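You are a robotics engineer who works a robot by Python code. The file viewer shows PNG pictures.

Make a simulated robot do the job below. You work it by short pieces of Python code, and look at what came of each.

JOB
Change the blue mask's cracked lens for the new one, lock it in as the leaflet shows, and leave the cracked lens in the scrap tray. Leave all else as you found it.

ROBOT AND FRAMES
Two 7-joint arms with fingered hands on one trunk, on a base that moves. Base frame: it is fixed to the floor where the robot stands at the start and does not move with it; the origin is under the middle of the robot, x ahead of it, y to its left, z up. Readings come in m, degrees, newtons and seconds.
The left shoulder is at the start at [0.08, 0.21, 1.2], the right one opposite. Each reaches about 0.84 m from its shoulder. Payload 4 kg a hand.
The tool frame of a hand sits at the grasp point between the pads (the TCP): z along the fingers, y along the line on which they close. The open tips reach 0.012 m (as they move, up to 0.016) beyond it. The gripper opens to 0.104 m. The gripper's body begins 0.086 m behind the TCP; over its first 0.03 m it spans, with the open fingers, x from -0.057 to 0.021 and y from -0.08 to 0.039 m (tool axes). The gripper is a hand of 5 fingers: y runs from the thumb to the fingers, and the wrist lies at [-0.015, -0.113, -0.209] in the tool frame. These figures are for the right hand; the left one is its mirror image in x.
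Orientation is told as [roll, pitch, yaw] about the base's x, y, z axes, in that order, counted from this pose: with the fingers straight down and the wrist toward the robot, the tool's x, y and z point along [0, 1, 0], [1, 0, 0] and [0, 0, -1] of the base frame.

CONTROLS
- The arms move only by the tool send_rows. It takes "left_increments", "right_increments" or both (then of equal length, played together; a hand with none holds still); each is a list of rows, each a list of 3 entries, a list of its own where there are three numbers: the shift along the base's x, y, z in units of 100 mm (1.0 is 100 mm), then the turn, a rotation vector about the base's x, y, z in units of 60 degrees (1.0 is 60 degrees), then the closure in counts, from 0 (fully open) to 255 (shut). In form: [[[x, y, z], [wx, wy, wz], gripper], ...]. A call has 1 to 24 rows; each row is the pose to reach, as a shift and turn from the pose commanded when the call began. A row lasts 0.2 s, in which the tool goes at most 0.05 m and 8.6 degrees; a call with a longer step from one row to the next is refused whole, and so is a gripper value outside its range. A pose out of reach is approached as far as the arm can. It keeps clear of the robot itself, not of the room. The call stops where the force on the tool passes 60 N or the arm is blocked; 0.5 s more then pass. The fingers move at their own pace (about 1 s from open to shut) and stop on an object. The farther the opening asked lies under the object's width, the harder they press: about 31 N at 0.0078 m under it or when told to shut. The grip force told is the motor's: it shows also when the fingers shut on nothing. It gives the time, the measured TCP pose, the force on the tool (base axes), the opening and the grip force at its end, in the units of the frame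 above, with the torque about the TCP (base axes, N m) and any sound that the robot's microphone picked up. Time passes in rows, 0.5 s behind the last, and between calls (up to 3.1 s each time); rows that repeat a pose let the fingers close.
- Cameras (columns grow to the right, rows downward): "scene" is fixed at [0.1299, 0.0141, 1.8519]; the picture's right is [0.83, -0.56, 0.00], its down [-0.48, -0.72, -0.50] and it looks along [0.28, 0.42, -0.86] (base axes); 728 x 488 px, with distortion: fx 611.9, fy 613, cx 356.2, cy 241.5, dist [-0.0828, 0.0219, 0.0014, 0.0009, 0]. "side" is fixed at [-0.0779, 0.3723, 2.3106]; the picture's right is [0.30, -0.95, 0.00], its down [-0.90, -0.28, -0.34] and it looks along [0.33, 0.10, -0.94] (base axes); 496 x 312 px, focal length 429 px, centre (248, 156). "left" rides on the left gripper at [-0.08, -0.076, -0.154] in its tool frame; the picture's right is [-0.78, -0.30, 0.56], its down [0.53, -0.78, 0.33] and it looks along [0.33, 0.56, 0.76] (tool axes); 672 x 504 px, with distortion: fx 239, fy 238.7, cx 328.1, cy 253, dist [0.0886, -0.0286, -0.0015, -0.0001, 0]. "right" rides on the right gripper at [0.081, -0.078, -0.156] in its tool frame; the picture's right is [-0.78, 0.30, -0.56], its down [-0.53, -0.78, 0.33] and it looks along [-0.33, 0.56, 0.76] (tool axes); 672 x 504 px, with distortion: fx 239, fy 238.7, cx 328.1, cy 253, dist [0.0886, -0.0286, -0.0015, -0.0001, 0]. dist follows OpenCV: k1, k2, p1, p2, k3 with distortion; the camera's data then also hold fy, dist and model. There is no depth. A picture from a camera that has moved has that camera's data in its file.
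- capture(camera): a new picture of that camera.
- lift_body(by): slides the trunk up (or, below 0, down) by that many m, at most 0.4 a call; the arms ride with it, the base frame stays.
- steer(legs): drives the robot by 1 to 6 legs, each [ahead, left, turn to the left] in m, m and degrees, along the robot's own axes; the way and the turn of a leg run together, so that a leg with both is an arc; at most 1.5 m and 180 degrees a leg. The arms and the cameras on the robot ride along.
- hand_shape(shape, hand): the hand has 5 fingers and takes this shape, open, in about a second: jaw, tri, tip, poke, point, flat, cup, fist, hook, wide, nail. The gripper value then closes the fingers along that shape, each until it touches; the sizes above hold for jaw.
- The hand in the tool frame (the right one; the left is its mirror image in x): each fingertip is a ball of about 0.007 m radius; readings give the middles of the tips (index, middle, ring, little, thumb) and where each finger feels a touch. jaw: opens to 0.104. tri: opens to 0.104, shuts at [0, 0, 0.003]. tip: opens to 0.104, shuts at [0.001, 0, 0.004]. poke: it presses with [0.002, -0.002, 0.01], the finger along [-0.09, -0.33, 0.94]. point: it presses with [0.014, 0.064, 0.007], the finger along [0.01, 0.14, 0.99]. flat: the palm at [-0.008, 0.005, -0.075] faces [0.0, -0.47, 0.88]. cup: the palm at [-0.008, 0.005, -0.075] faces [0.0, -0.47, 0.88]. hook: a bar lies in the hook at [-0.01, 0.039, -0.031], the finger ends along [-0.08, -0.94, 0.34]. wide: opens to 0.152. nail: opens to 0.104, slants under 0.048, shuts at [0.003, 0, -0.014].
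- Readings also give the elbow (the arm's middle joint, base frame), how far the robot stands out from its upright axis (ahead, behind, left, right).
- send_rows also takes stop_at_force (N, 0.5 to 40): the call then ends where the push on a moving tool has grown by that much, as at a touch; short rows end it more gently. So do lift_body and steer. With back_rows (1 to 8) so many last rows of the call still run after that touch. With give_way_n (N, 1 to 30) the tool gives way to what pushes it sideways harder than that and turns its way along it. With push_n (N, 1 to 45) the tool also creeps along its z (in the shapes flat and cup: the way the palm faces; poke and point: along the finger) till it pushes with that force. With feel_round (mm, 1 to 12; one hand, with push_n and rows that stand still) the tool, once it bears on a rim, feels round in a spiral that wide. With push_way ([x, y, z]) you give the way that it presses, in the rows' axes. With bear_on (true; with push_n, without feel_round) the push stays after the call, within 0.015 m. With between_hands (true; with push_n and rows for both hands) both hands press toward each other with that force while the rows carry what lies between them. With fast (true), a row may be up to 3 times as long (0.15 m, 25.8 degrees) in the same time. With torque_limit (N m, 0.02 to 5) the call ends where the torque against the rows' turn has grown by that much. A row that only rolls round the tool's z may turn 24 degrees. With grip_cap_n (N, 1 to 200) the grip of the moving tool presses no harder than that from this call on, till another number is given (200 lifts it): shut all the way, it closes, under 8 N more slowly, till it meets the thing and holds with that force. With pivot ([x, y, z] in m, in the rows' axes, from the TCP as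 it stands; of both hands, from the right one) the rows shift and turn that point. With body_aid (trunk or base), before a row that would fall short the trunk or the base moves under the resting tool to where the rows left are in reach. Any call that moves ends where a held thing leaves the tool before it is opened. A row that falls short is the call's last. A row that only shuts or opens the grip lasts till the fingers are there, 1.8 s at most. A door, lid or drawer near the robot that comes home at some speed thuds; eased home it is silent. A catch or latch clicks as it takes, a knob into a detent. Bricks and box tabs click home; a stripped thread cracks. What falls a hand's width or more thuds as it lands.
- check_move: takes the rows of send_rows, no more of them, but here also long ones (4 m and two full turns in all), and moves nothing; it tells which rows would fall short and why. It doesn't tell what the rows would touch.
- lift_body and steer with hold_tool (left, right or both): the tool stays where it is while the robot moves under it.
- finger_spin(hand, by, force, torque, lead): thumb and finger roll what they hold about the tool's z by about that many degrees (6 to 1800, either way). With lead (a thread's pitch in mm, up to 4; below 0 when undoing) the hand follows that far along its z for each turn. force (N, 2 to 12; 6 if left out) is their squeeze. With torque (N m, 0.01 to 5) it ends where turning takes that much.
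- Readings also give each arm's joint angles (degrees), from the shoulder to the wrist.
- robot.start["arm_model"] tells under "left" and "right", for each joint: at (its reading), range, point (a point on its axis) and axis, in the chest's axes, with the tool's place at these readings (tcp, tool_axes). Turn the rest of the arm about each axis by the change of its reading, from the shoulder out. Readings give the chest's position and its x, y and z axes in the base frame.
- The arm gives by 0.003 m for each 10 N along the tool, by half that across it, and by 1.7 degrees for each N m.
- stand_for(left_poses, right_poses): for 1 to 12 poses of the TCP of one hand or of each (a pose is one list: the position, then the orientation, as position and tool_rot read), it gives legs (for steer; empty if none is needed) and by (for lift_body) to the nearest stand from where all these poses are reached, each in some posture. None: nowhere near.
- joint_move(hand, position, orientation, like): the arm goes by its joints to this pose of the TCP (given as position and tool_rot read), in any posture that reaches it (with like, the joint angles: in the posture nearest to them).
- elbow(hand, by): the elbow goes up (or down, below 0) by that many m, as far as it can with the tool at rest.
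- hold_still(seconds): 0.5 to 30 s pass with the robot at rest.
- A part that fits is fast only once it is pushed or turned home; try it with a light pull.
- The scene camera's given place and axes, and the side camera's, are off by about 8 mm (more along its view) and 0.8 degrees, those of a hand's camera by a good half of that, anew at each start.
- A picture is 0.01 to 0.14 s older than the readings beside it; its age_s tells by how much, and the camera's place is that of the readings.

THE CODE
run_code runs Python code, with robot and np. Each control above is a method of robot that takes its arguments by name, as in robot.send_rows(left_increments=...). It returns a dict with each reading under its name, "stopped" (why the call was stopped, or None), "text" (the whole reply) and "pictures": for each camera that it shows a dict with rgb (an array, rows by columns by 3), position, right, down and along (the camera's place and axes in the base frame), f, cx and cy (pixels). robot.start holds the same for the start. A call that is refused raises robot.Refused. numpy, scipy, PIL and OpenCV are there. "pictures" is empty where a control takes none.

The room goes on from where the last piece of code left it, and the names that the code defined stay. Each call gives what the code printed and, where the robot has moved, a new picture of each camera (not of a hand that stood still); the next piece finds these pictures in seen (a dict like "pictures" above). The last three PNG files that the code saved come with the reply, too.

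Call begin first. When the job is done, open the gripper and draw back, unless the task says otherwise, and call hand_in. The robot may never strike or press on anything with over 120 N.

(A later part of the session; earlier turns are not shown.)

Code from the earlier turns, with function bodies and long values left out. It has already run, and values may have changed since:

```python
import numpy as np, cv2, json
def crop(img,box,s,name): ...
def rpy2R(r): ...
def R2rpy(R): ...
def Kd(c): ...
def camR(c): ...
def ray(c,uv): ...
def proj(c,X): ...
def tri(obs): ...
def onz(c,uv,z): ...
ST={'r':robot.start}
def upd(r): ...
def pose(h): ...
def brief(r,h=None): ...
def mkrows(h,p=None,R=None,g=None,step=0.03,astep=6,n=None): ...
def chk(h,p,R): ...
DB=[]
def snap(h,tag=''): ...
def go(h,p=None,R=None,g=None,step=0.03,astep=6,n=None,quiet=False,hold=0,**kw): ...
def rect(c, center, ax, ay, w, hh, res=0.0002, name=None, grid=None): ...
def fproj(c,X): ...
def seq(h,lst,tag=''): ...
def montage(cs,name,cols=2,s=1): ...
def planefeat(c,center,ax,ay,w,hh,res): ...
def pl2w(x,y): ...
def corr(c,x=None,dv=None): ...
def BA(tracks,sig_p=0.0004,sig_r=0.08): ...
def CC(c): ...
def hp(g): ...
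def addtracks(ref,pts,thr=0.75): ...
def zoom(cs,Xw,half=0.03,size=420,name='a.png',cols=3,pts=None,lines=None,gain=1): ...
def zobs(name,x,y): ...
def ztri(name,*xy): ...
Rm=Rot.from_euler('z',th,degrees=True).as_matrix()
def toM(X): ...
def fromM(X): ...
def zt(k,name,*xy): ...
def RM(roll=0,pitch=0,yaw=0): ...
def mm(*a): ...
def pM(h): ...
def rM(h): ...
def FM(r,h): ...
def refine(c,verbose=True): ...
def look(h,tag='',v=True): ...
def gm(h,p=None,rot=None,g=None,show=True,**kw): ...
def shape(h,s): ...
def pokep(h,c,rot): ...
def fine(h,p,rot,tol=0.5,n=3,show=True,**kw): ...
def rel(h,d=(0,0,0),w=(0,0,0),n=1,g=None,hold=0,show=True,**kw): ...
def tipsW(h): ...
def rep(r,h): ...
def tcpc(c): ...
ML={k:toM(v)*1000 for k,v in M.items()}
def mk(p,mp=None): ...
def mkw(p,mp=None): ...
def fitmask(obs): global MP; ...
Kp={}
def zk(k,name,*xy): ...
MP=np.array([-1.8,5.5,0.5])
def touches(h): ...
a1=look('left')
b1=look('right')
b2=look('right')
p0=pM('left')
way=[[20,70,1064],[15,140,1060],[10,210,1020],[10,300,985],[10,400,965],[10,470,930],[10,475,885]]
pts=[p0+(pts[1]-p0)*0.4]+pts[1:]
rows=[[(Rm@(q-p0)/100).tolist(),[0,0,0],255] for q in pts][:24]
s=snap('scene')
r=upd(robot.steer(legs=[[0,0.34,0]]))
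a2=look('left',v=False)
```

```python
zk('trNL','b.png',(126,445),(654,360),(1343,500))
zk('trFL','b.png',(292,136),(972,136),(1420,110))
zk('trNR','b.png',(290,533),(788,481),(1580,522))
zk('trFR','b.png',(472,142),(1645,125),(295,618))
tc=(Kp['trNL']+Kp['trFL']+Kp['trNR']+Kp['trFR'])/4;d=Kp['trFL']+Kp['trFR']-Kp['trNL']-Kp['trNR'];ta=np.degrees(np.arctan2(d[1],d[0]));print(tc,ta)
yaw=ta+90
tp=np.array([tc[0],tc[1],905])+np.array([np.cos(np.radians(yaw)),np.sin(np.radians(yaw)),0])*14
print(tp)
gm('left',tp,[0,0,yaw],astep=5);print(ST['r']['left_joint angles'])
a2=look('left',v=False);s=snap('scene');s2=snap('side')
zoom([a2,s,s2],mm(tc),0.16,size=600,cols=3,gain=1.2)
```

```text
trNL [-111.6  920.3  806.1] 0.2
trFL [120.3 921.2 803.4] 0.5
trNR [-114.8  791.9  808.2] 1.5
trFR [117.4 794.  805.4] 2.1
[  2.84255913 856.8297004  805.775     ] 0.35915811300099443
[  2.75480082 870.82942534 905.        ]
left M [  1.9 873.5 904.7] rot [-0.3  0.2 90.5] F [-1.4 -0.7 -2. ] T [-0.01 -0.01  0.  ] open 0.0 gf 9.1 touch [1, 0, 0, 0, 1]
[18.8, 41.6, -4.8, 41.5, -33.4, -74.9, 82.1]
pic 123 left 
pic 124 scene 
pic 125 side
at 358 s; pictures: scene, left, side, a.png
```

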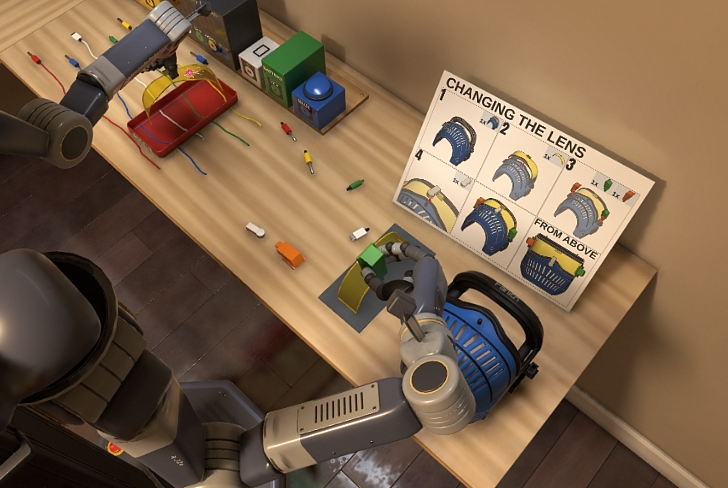

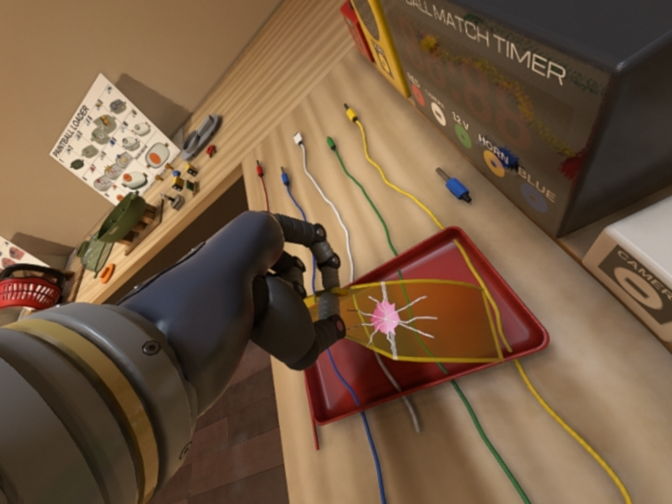

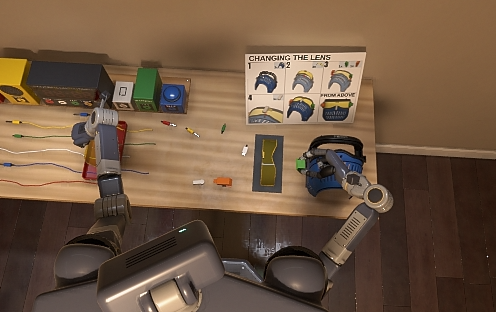

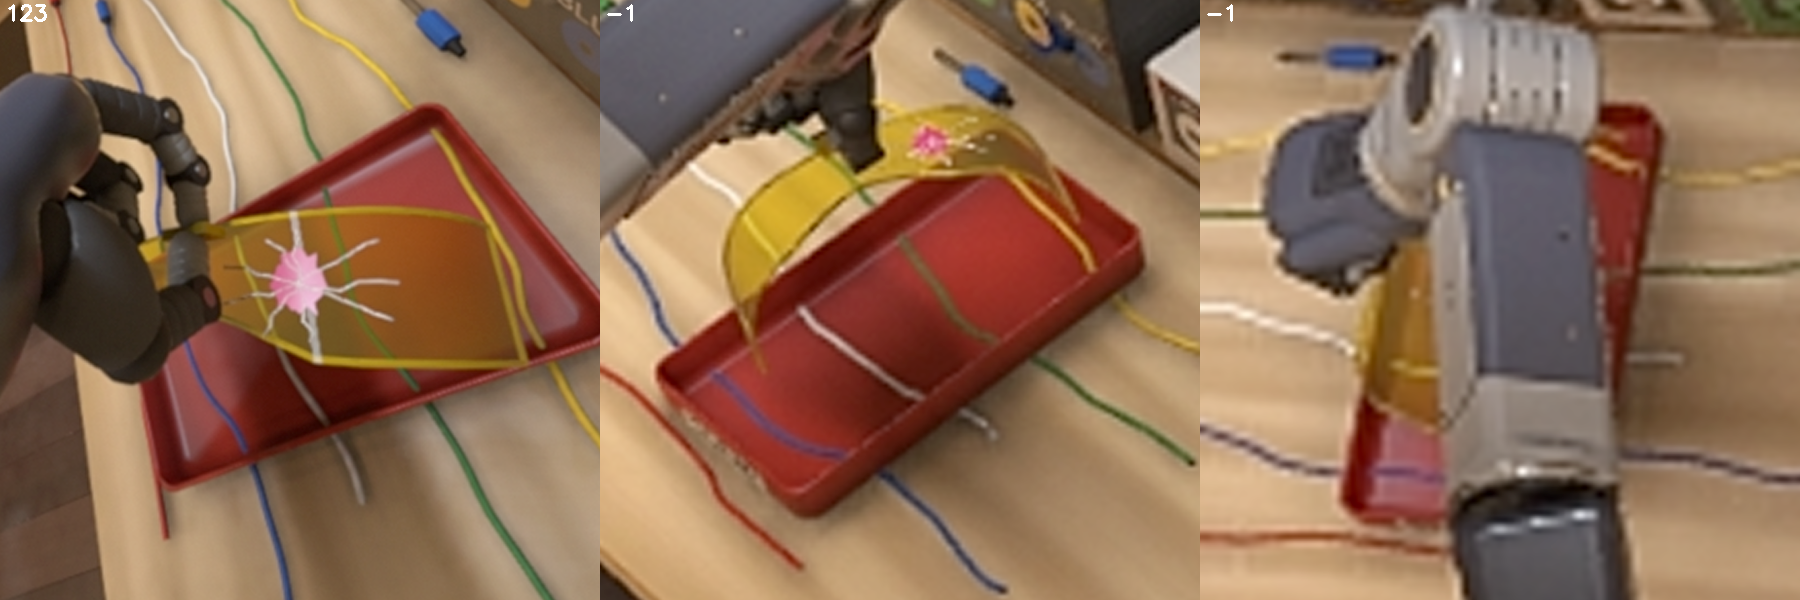

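```python
gm('left',[0,873,885],[0,0,100],astep=3,step=0.008)
r=rel('left',[0,0,-36],n=24,stop_at_force=1.8)
a2=look('left',v=False);s=snap('scene')
zoom([a2,s],mm(tc),0.15,size=650,cols=2,gain=1.2)
```

```text
left M [  0.8 870.1 885.1] rot [ 0.2 -0.3 99.8] F [-0.4 -0.5 -0.9] T [0.04 0.01 0.  ] open 0.0 gf 10.2 touch [1, 0, 0, 0, 1]
left M [  0.5 872.1 852.3] rot [ 0.3 -0.2 99.7] F [ 0.2 -0.4  0.3] T [-0.01  0.01  0.  ] open 0.0 gf 9.8 touch [1, 0, 0, 0, 1]
  STOPPED stopped in row 23 (left hand): the force on the tool changed by as much as was asked; the commanded pose now l
pic 126 left 
pic 127 scene
at 364 s; pictures: scene, left, side, a.png
```

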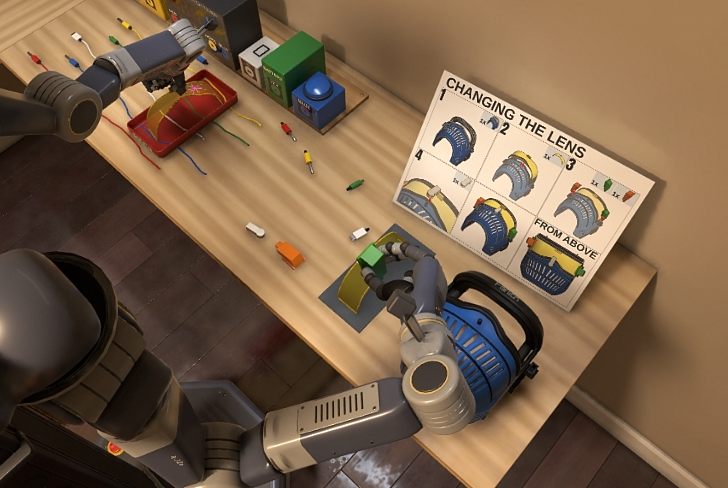

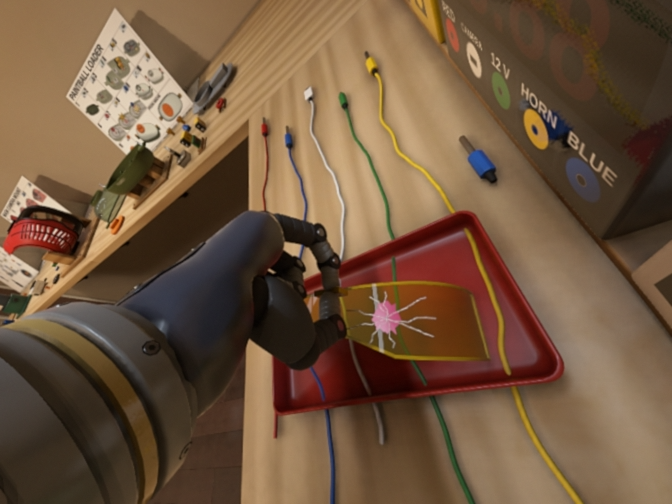

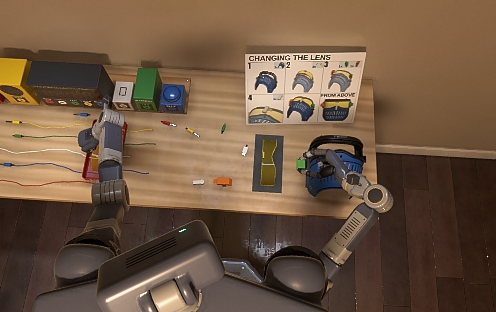

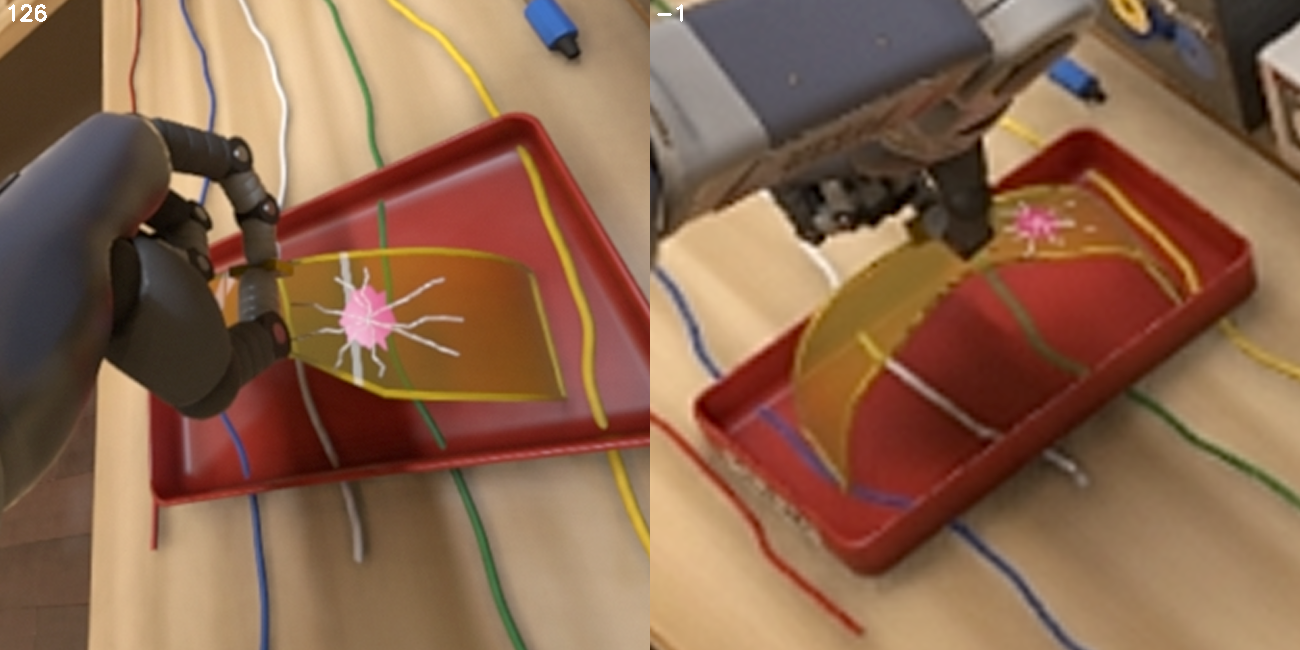

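```python
r=rel('left',g=205,hold=4)
r=rel('left',[0,0,40],n=6)
gm('left',[-60,870,960],[0,-10,30],show=False)
gm('left',[-120,900,900],[0,-35,-10],hold=1)
a2=look('left',v=False)
zoom([a2],mm(-60,857,810),0.13,size=800,cols=1,gain=1.2)
```

```text
left M [  0.5 872.1 852.4] rot [ 0.2 -0.2 99.7] F [ 0.  -0.   0.2] T [0.02 0.03 0.  ] open 0.0202 gf 0.0 touch None
left M [  0.4 872.5 892. ] rot [ 0.2 -0.2 99.7] F [0.4 0.3 0.2] T [-0.    0.03 -0.01] open 0.0202 gf 0.1 touch None
left M [-120.9  902.1  897.8] rot [ -0.2 -35.2  -9.6] F [-0.5 -0.5  0.2] T [ 0.    0.02 -0.01] open 0.0202 gf 0.0 touch None
pic 128 left
at 373 s; pictures: scene, left, side, a.png
```

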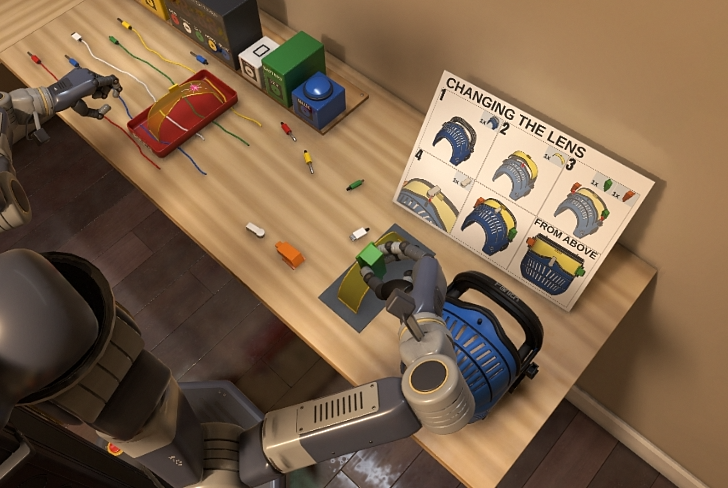

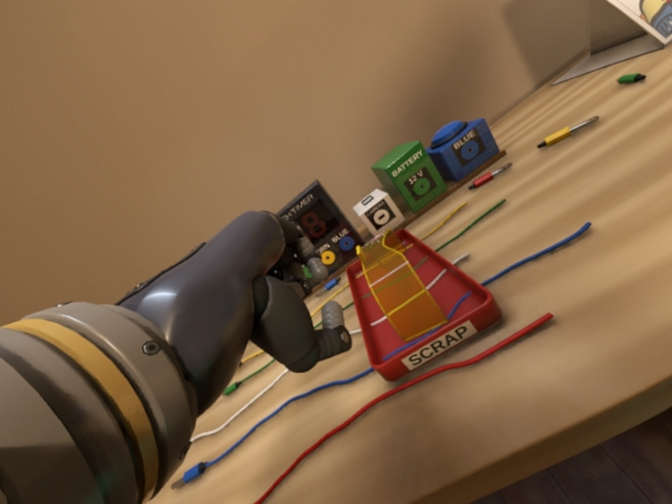

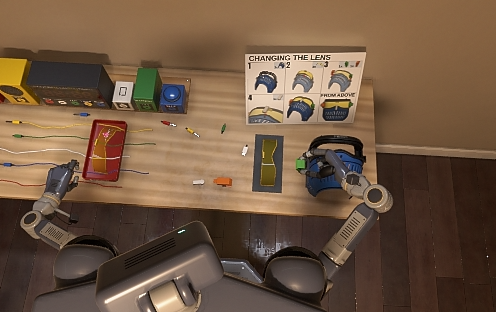

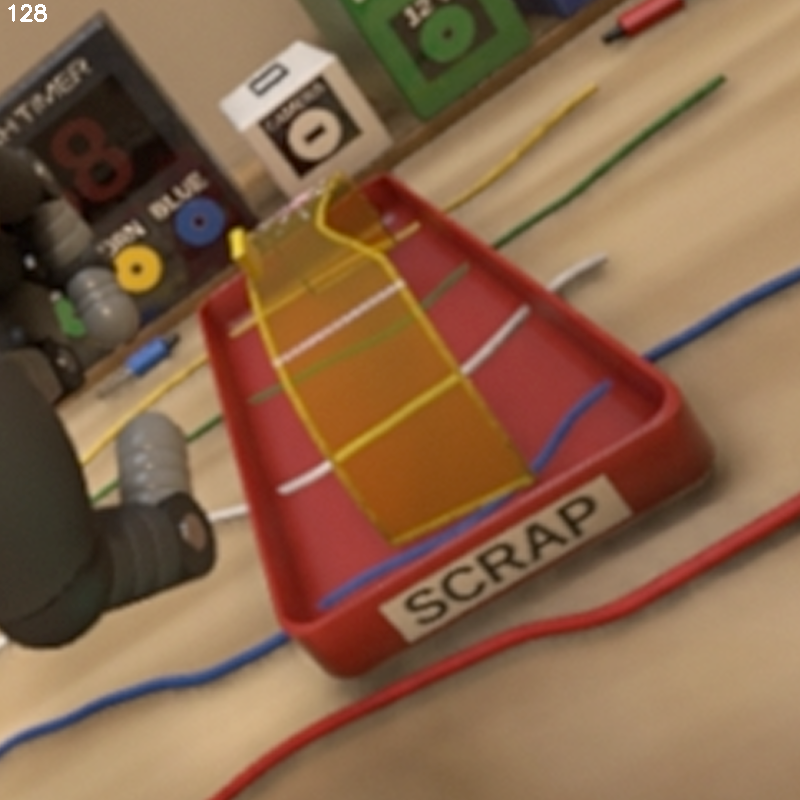

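```python
gm('left',[-100,760,1050],[0,0,0],show=False)
r=upd(robot.steer(legs=[[0,-0.342,0]]));print(r['robot x, y, heading']);rep(r,'right')
shape('left','tri')
gm('left',[30,200,935],[-10,-10,-10],g=200,show=False,hold=2);a1=look('left')
gm('left',[20,120,1030],[0,0,-30],show=False,hold=2);a2=look('left')
gm('left',[40,30,1030],[0,0,0],show=False,hold=2);a3=look('left')
gm('right',[-20,-200,980],[60,0,0],show=False,hold=2);b1=look('right')
zoom([a1,a2,a3,b1],mkw([0,0,940]),0.11,size=750,cols=2,gain=1.8,name='a.png')
zoom([a1,a2],mkw([0,103,881]),0.025,size=450,cols=2,gain=2.2,name='b.png',pts=[mkw(ML[k]) for k in ['sOF','sIF','sOR','sIR']])
zoom([a3,b1],mkw([0,-103,881]),0.025,size=450,cols=2,gain=2.2,name='c.png',pts=[mkw(ML['r'+k]) for k in ['sOF','sIF','sOR','sIR']])
```

```text
[-0.0373, 0.1492, 14.7]
right M [-120.5 -192.6 1111. ] rot [60.  -0.   0.3] F [ 0.  -0.6 -0.4] T [ 0.02 -0.01 -0.01] open 0.0198 gf 10.0 touch [1, 1, 0, 0, 1]
pic 129 left 
refine n 85 px before 0.45666325168796695 shift M mm [-0.7 -0.4 -0.4] deg [-0.02  0.06  0.08]
pic 130 left 
refine n 42 px before 0.5120590099683271 shift M mm [-0.2  1.1 -0.6] deg [ 0.02 -0.   -0.05]
pic 131 left 
refine n 56 px before 0.47980476976245334 shift M mm [ 0.4 -0.7 -0.2] deg [0.05 0.02 0.  ]
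pic 132 right 
refine n 92 px before 0.4077241652397574 shift M mm [-0.8  0.3  0.6] deg [ 0.04 -0.16  0.01]
at 388 s; pictures: scene, right, left, side, a.png, b.png, c.png
```

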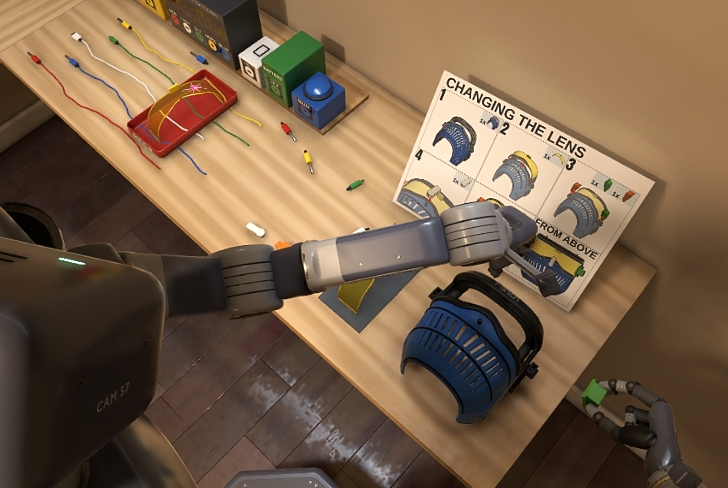

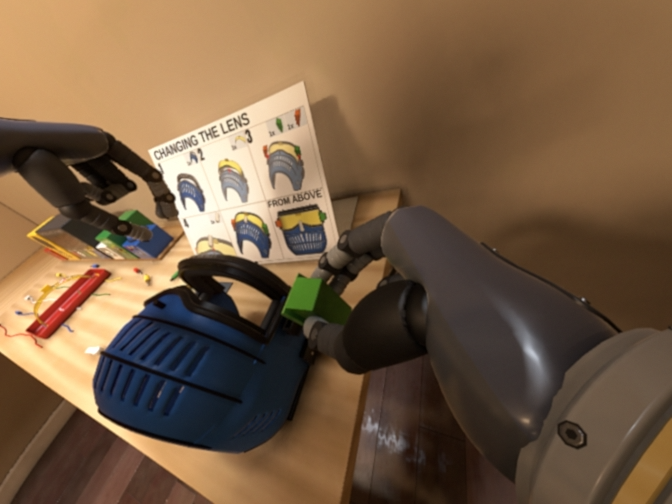

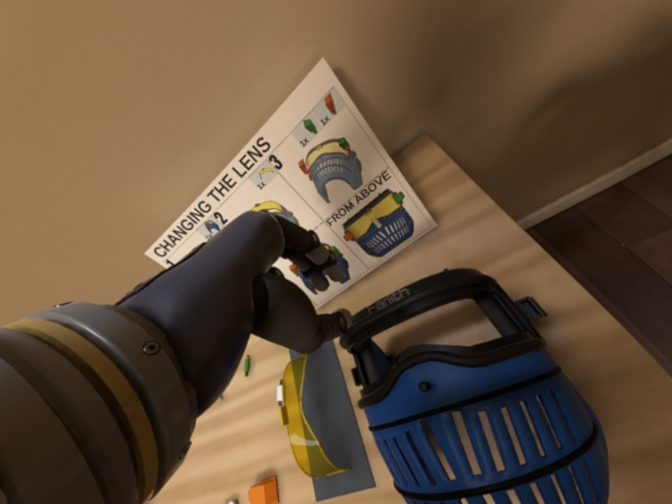

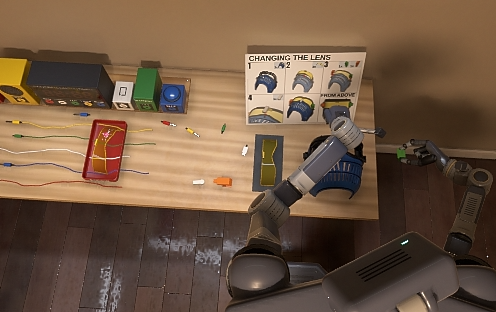

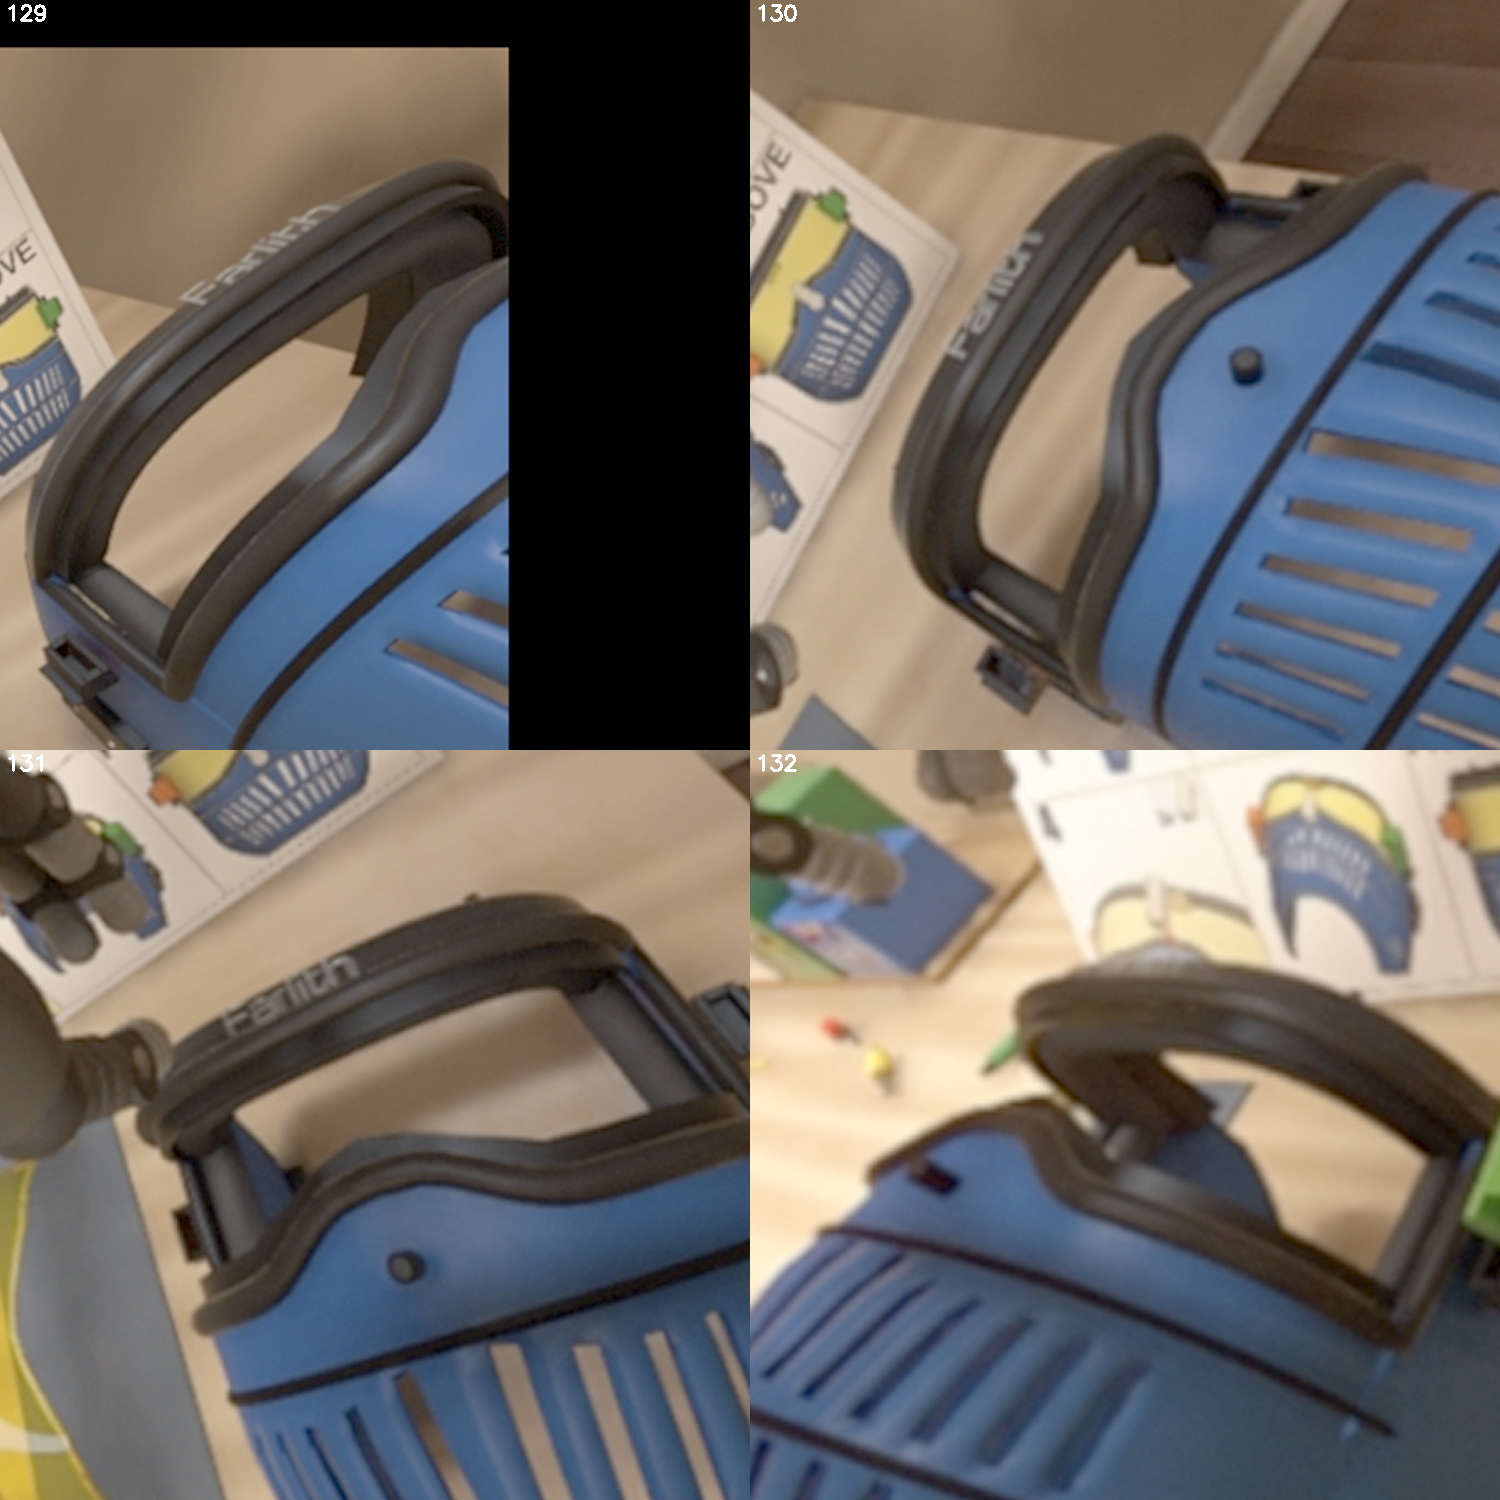

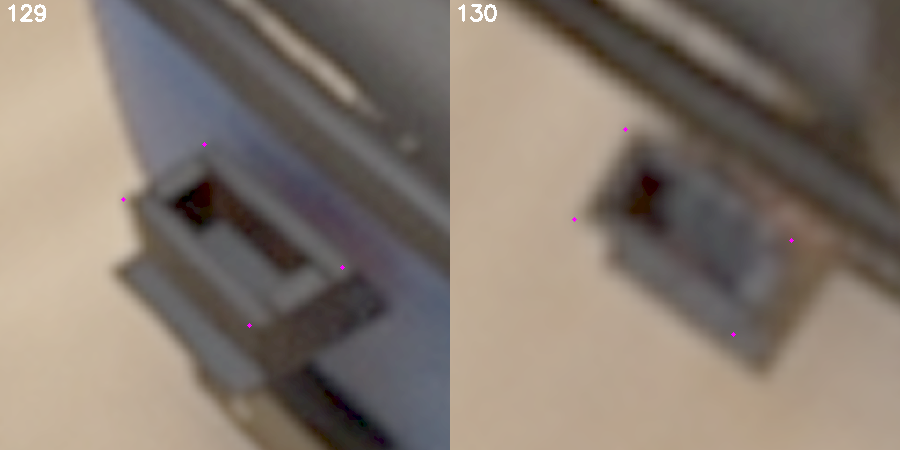

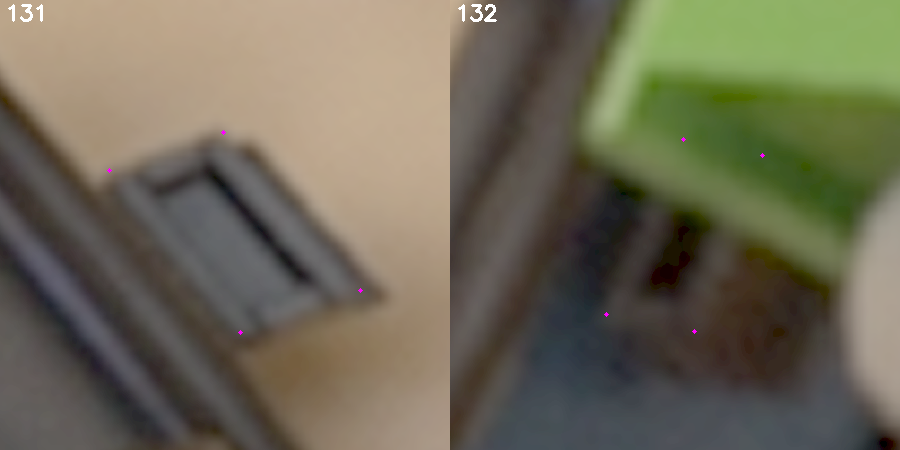

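```python
fitmask([('sOF','b.png',(131,196)),('sIF','b.png',(207,148)),('sOR','b.png',(257,331)),('sIR','b.png',(350,268)),('rsOF','c.png',(221,137)),('rsIF','c.png',(110,182)),('rsIR','c.png',(243,346)),('rsIR','c.png',(608,322)),('rsOR','c.png',(696,337)),('peg','a.png',(1246,362)),('peg','a.png',(402,1266))])
gm('left',[0,260,1030],[0,0,30],show=False)
gm('left',[-9,262,930],[0,0,90],g=222,hold=2);a1=look('left');print(ST['r']['left_joint angles'])
fine('left',[-9,262,895],[0,0,90],tol=1.2);a2=look('left')
gm('right',[-150,-60,1060],[60,0,0],show=False,hold=2);b1=look('right')
tabn=[mm(u,v,868.7) for u in (-21.2,3.0) for v in (259.3,263.5)]
zoom([a1,a2,12,20,9,10],mm(-9,258,868),0.03,size=500,cols=3,gain=1.3,pts=tabn)
```

```text
mask pose [-4.33  5.93 -0.73] res [-0.4  1.   0.3  0.1 -0.3 -0.1 -0.2  0.6  0.9  0.1  0.5 -0.7  0.3 -0.9 -0.3 -0.1 -0.4  0.1 -0.8 -0.5 -0.1  0.3]
left M [ -8.7 263.9 931.8] rot [ 0.1 -0.2 90.4] F [-0.5 -0.6 -0.4] T [-0.   -0.01 -0.01] open 0.0145 gf 0.1 touch None
pic 133 left 
refine: few 4
[-6.6, 39.0, -19.2, 52.3, -23.2, -102.6, 107.7]
left M [ -8.7 262.6 893.6] rot [ 0.4 -0.2 90.1] F [ 0.3  0.2 -0.5] T [-0.    0.03 -0.03] open 0.0145 gf 0.1 touch None
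pic 134 left 
refine: few 4
pic 135 right 
refine n 84 px before 0.20473920560039877 shift M mm [-0.3  0.1  0.5] deg [ 0.13 -0.01  0.02]
at 396 s; pictures: scene, right, left, side, a.png
```

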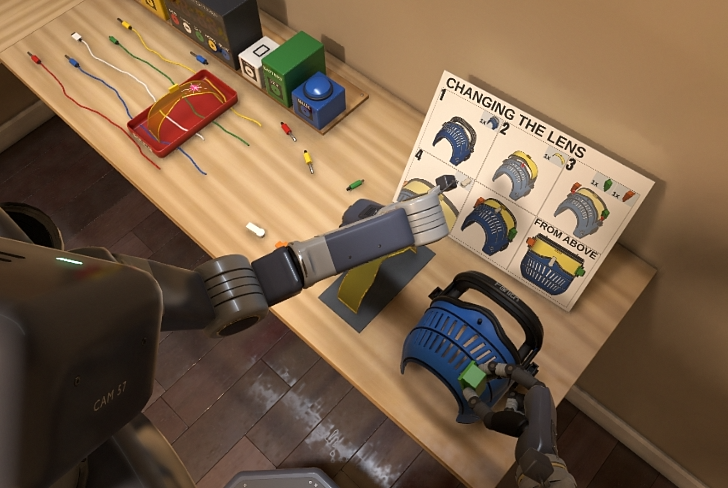

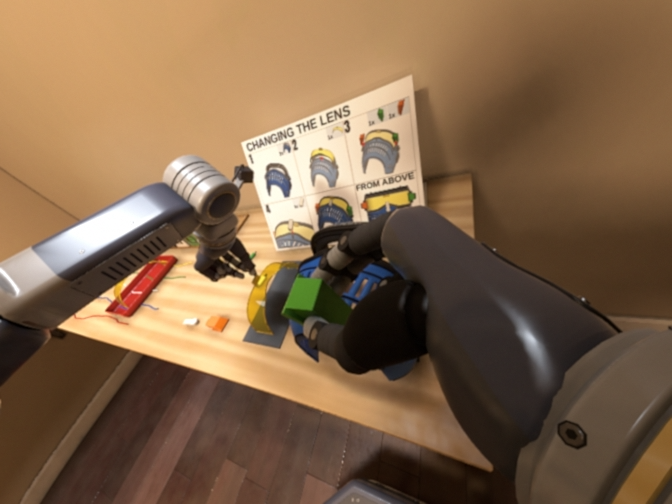

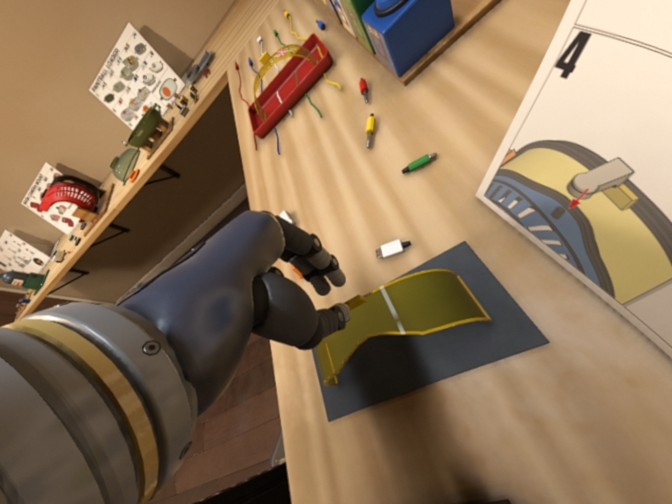

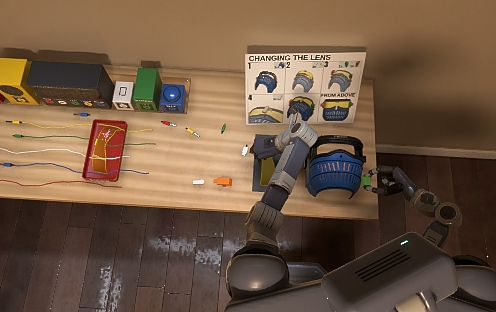

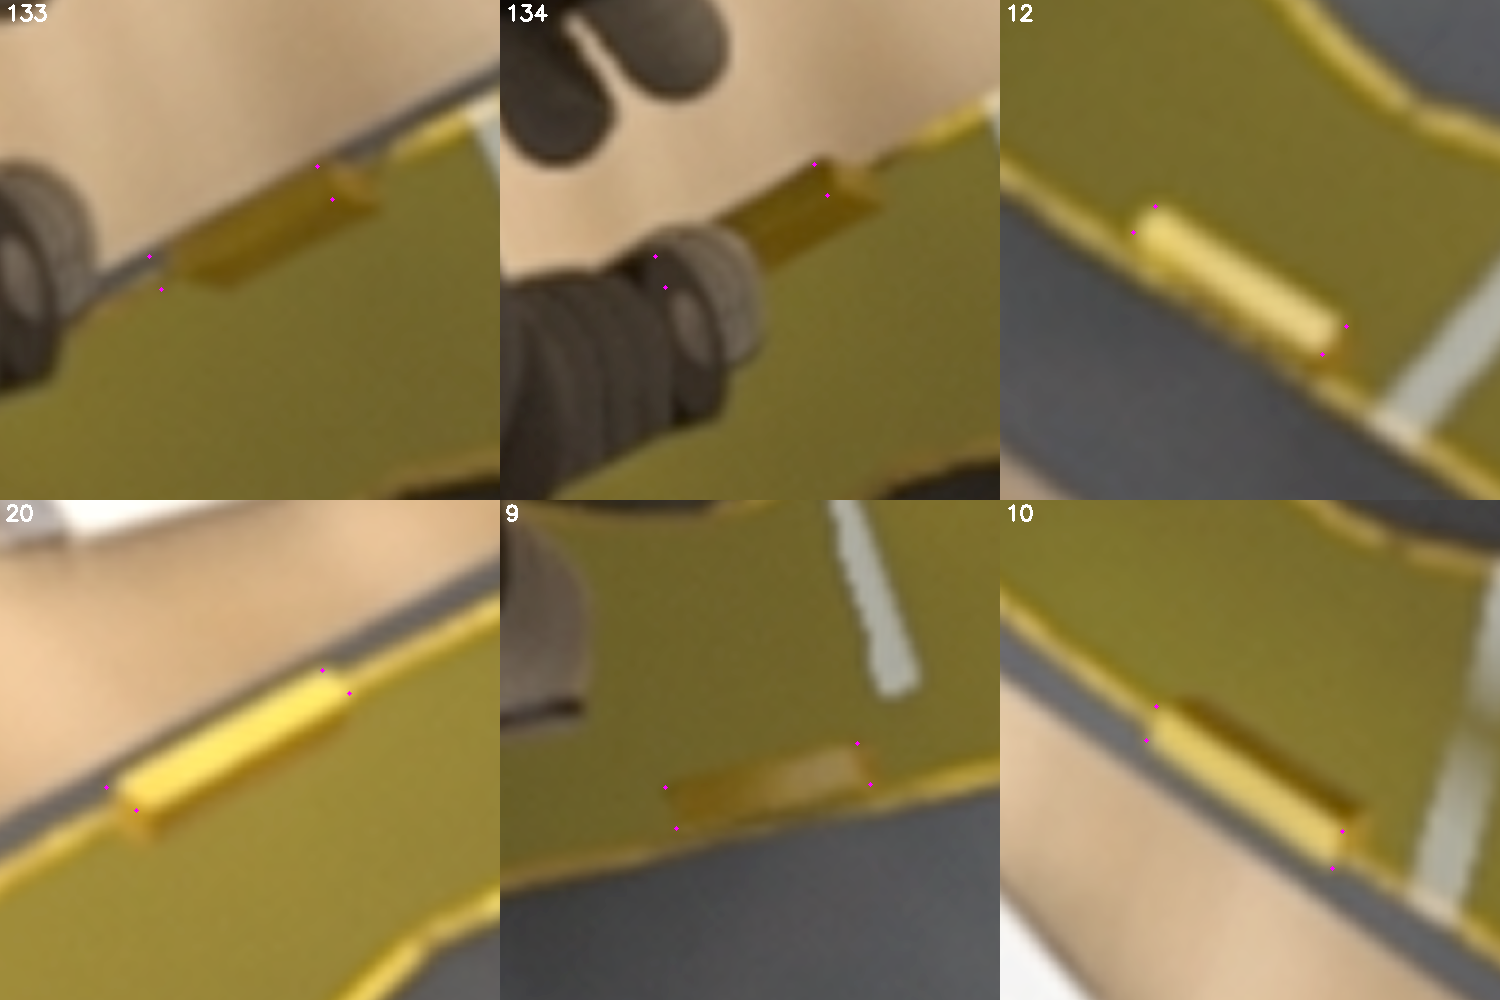

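```python
gm('right',[-100,-190,1020],[60,0,0],show=False)
r=gm('left',[-8.7,261.8,877],[0,0,90],step=0.005)
r=rel('left',[0,0,-11],n=16,stop_at_force=1.6);print(touches('left'),(toM(tipsW('left'))*1000).round(1)[[0,1,4]])
r=rel('left',[0,0,0.8 if r['stopped'] else 0],hold=1,show=False)
r=rel('left',g=255,hold=4,grip_cap_n=10);print(touches('left'),(toM(tipsW('left'))*1000).round(1)[[0,1,4]])
a0=look('left',v=False)
r=rel('left',[0,0,10],n=8,hold=2);a1=look('left',v=False);print(r['left_fingertips'],r['left_touch'])
r=upd(robot.hold_still(seconds=4));a2=look('left',v=False)
r=upd(robot.hold_still(seconds=4));a3=look('left',v=False);rep(r,'left');print(r['left_fingertips'],r['left_touch'])
montage([DB[k]['rgb'][230:420,270:520] for k in (a0,a1,a2,a3)],'a.png',2,3)
```

```text
left M [ -6.6 259.  879.1] rot [ 0.1  0.1 90.3] F [-0.6 -0.5  0.2] T [ 0.01 -0.01  0.  ] open 0.0145 gf 0.0 touch None
left M [ -7.9 259.7 866.4] rot [ 0.1  0.1 90.3] F [-0.4 -0.2  0. ] T [-0.01  0.01  0.01] open 0.0145 gf 0.1 touch None
None [[ -0.1 272.5 862.5]
 [-17.2 273.9 862.1]
 [ -8.5 244.7 863.3]]
left M [ -8.3 259.3 867.1] rot [-0.1  0.1 90.2] F [0.1 0.2 1.8] T [ 0.   -0.03 -0.02] open 0.0032 gf 10.1 touch [1, 1, 0, 0, 1]
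[[-0.1, 262.4, 862.4], [-17.2, 262.2, 863.2], None, None, [-7.9, 256.6, 863.6]] [[ -0.8 268.  862.7]
 [-17.1 267.5 863.3]
 [ -8.7 251.5 864.5]]
pic 136 left 
left M [ -7.  261.1 876.9] rot [ 0.   0.2 90.1] F [-0.1  0.  -0.3] T [ 0.03  0.   -0.05] open 0.0031 gf 9.6 touch [1, 1, 0, 0, 1]
pic 137 left 
[[-0.0075, 0.0087, 0.0044], [0.0088, 0.0082, 0.0038], [0.0247, -0.0055, -0.0648], [0.0372, -0.0061, -0.0706], [0.0004, -0.0078, 0.0026]] [[-0.0077, 0.0026, 0.0043], [0.0089, 0.0032, 0.0032], None, None, [-0.0002, -0.0021, 0.0032]]
pic 138 left 
pic 139 left 
left M [ -7.1 261.  876.9] rot [-0.1  0.2 90.1] F [ 0.  -0.  -0.4] T [0.   0.01 0.  ] open 0.0031 gf 10.6 touch [1, 1, 0, 0, 1]
[[-0.0091, 0.0079, 0.0022], [0.0088, 0.0082, 0.0038], [0.0247, -0.0045, -0.066], [0.0372, -0.0061, -0.0706], [0.0004, -0.0078, 0.0026]] [[-0.0081, 0.0024, 0.004], [0.0074, 0.0036, 0.0035], None, None, [-0.0001, -0.0017, 0.0031]]
at 415 s; pictures: scene, right, left, side, a.png
```

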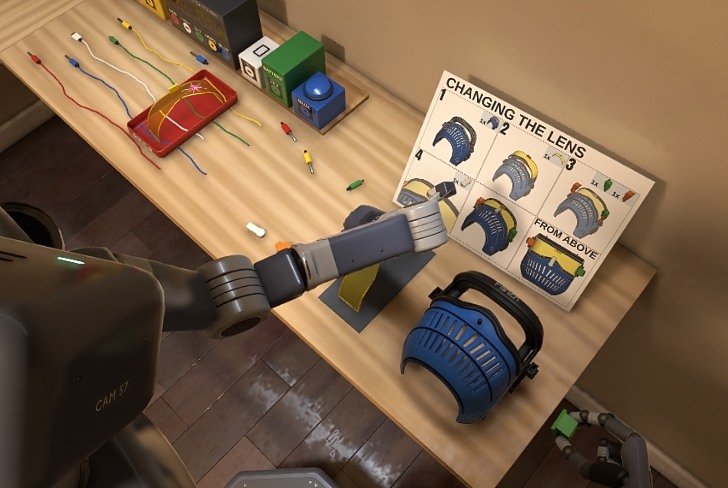

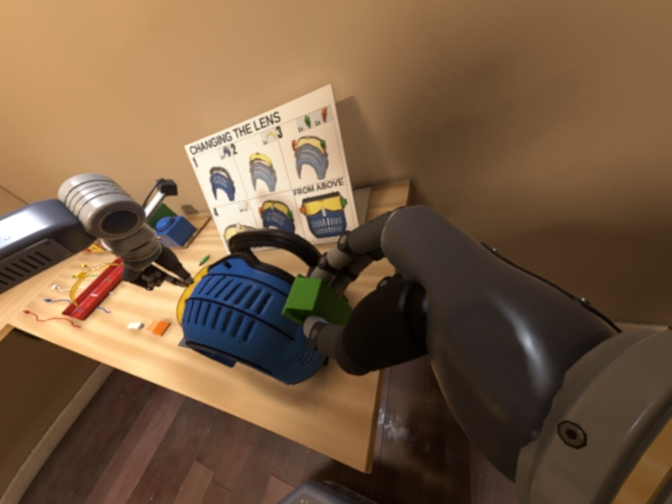

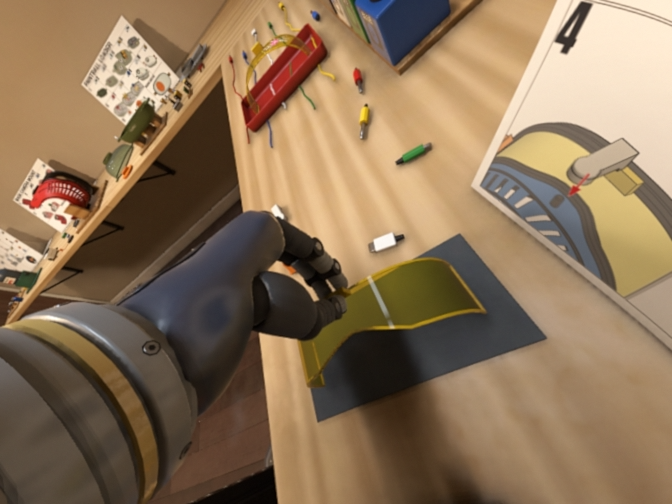

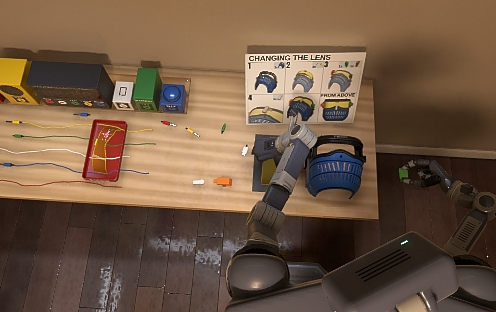

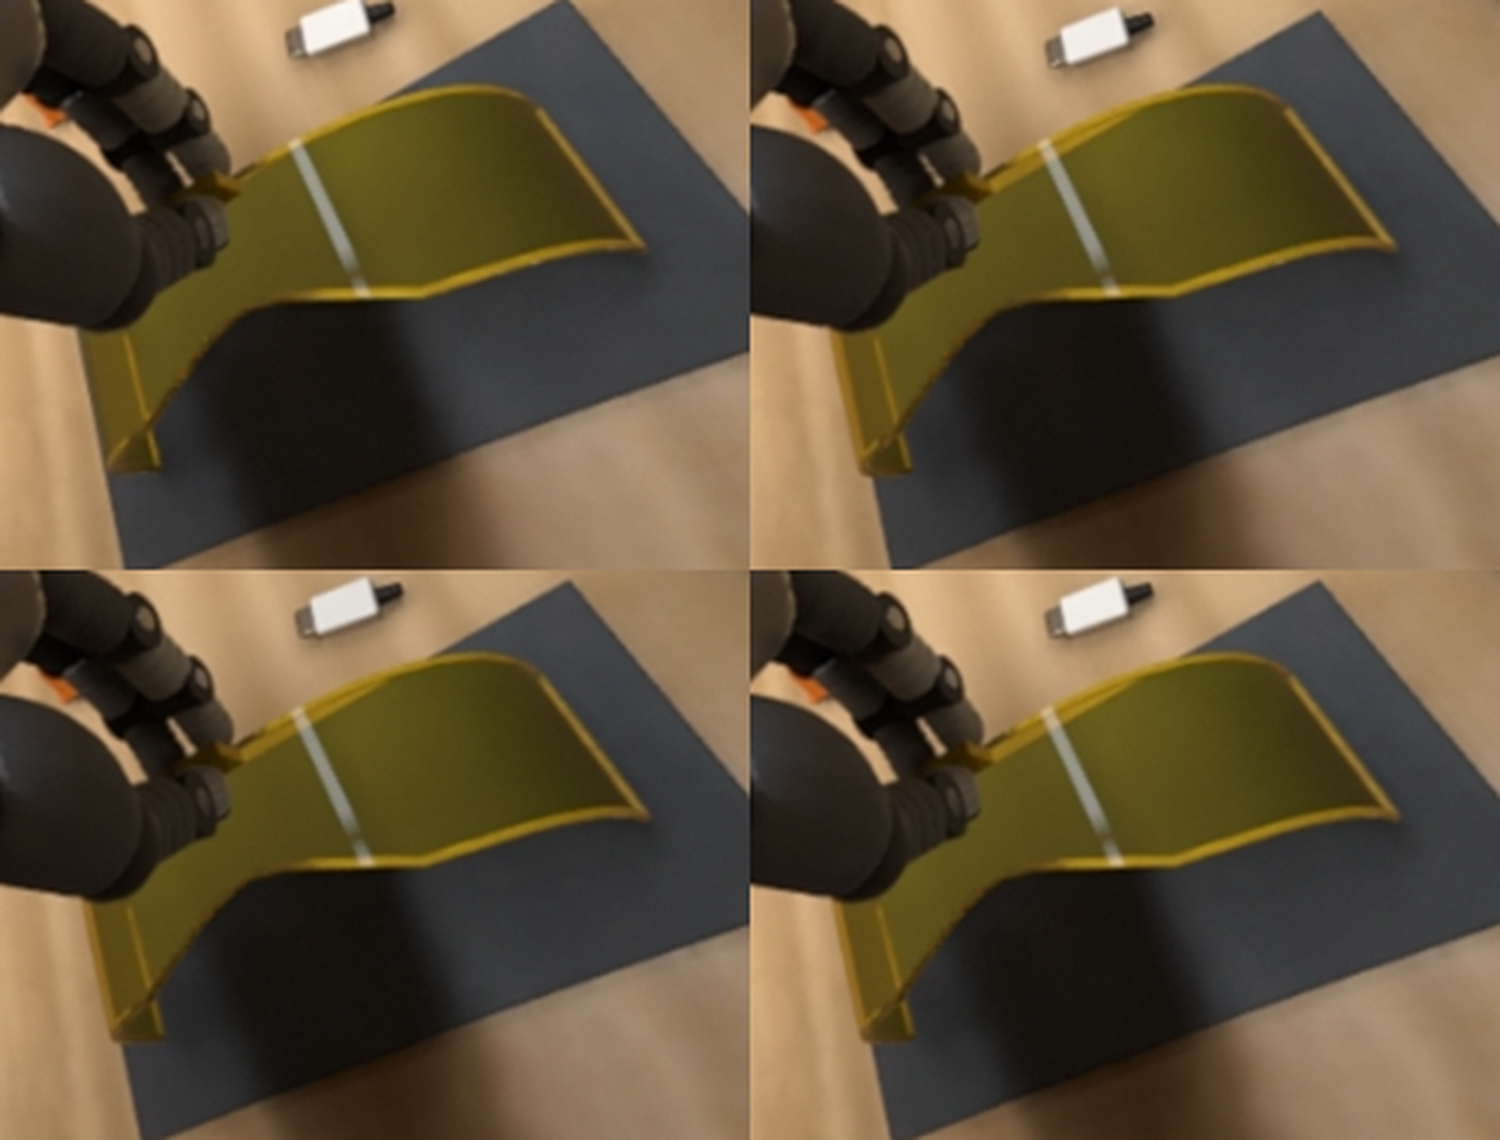

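```python
gm('left',[-7,262,1000],[0,0,90],step=0.02,show=False)
gm('left',[5,220,1085],[0,0,30],step=0.02,astep=4,show=False)
gm('left',mk([21.1,0,1085]),[0,0,MP[2]],step=0.02,astep=4,show=False)
fine('left',mk([21.1,0,1050]),[0,0,MP[2]],tol=1.2,step=0.01);print(ST['r']['left_fingertips'])
a1=look('left')
gm('right',[-10,-210,985],[65,0,0],show=False,hold=2);b1=look('right')
def lenscurve(u):
    t=np.linspace(0,np.pi,41);return np.stack([np.full(41,u),89.3*np.sign(np.cos(t))*np.abs(np.cos(t))**0.9,897.5+72.7*np.sin(t)**0.9],1)
LP={'RR':[-24.4,-89.3,897.5],'RL':[-24.4,89.3,897.5],'FR':[25.6,-89.3,897.5],'FL':[25.6,89.3,897.5],'SR':[-23.8,-42.8,963.8],'SL':[-23.8,42.8,963.8]}
dz=1050-980.5
zoom([a1,b1],mkw([0,-10,1000]),0.11,size=900,cols=2,gain=1.4,pts=[mkw(np.array(p)+[0,0,dz]) for p in LP.values()])
```

```text
left M [  16.5    6.3 1050.5] rot [-0.   0.2 -0.4] F [ 1.1 -0.1 -1. ] T [0.03 0.01 0.  ] open 0.0009 gf 9.3 touch [1, 1, 0, 0, 1]
[[-0.0079, 0.0084, 0.0044], [0.0083, 0.0076, 0.0039], [0.0247, -0.0045, -0.066], [0.0372, -0.0061, -0.0706], [0.0002, -0.0067, 0.0034]]
pic 140 left 
refine n 41 px before 0.6727753869019584 shift M mm [-0.9 -0.6 -0.3] deg [-0.03 -0.1   0.05]
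pic 141 right 
refine n 91 px before 0.44058068006484313 shift M mm [ 0.1 -0.2  0.2] deg [ 0.06 -0.12  0.09]
at 427 s; pictures: scene, right, left, side, a.png
```

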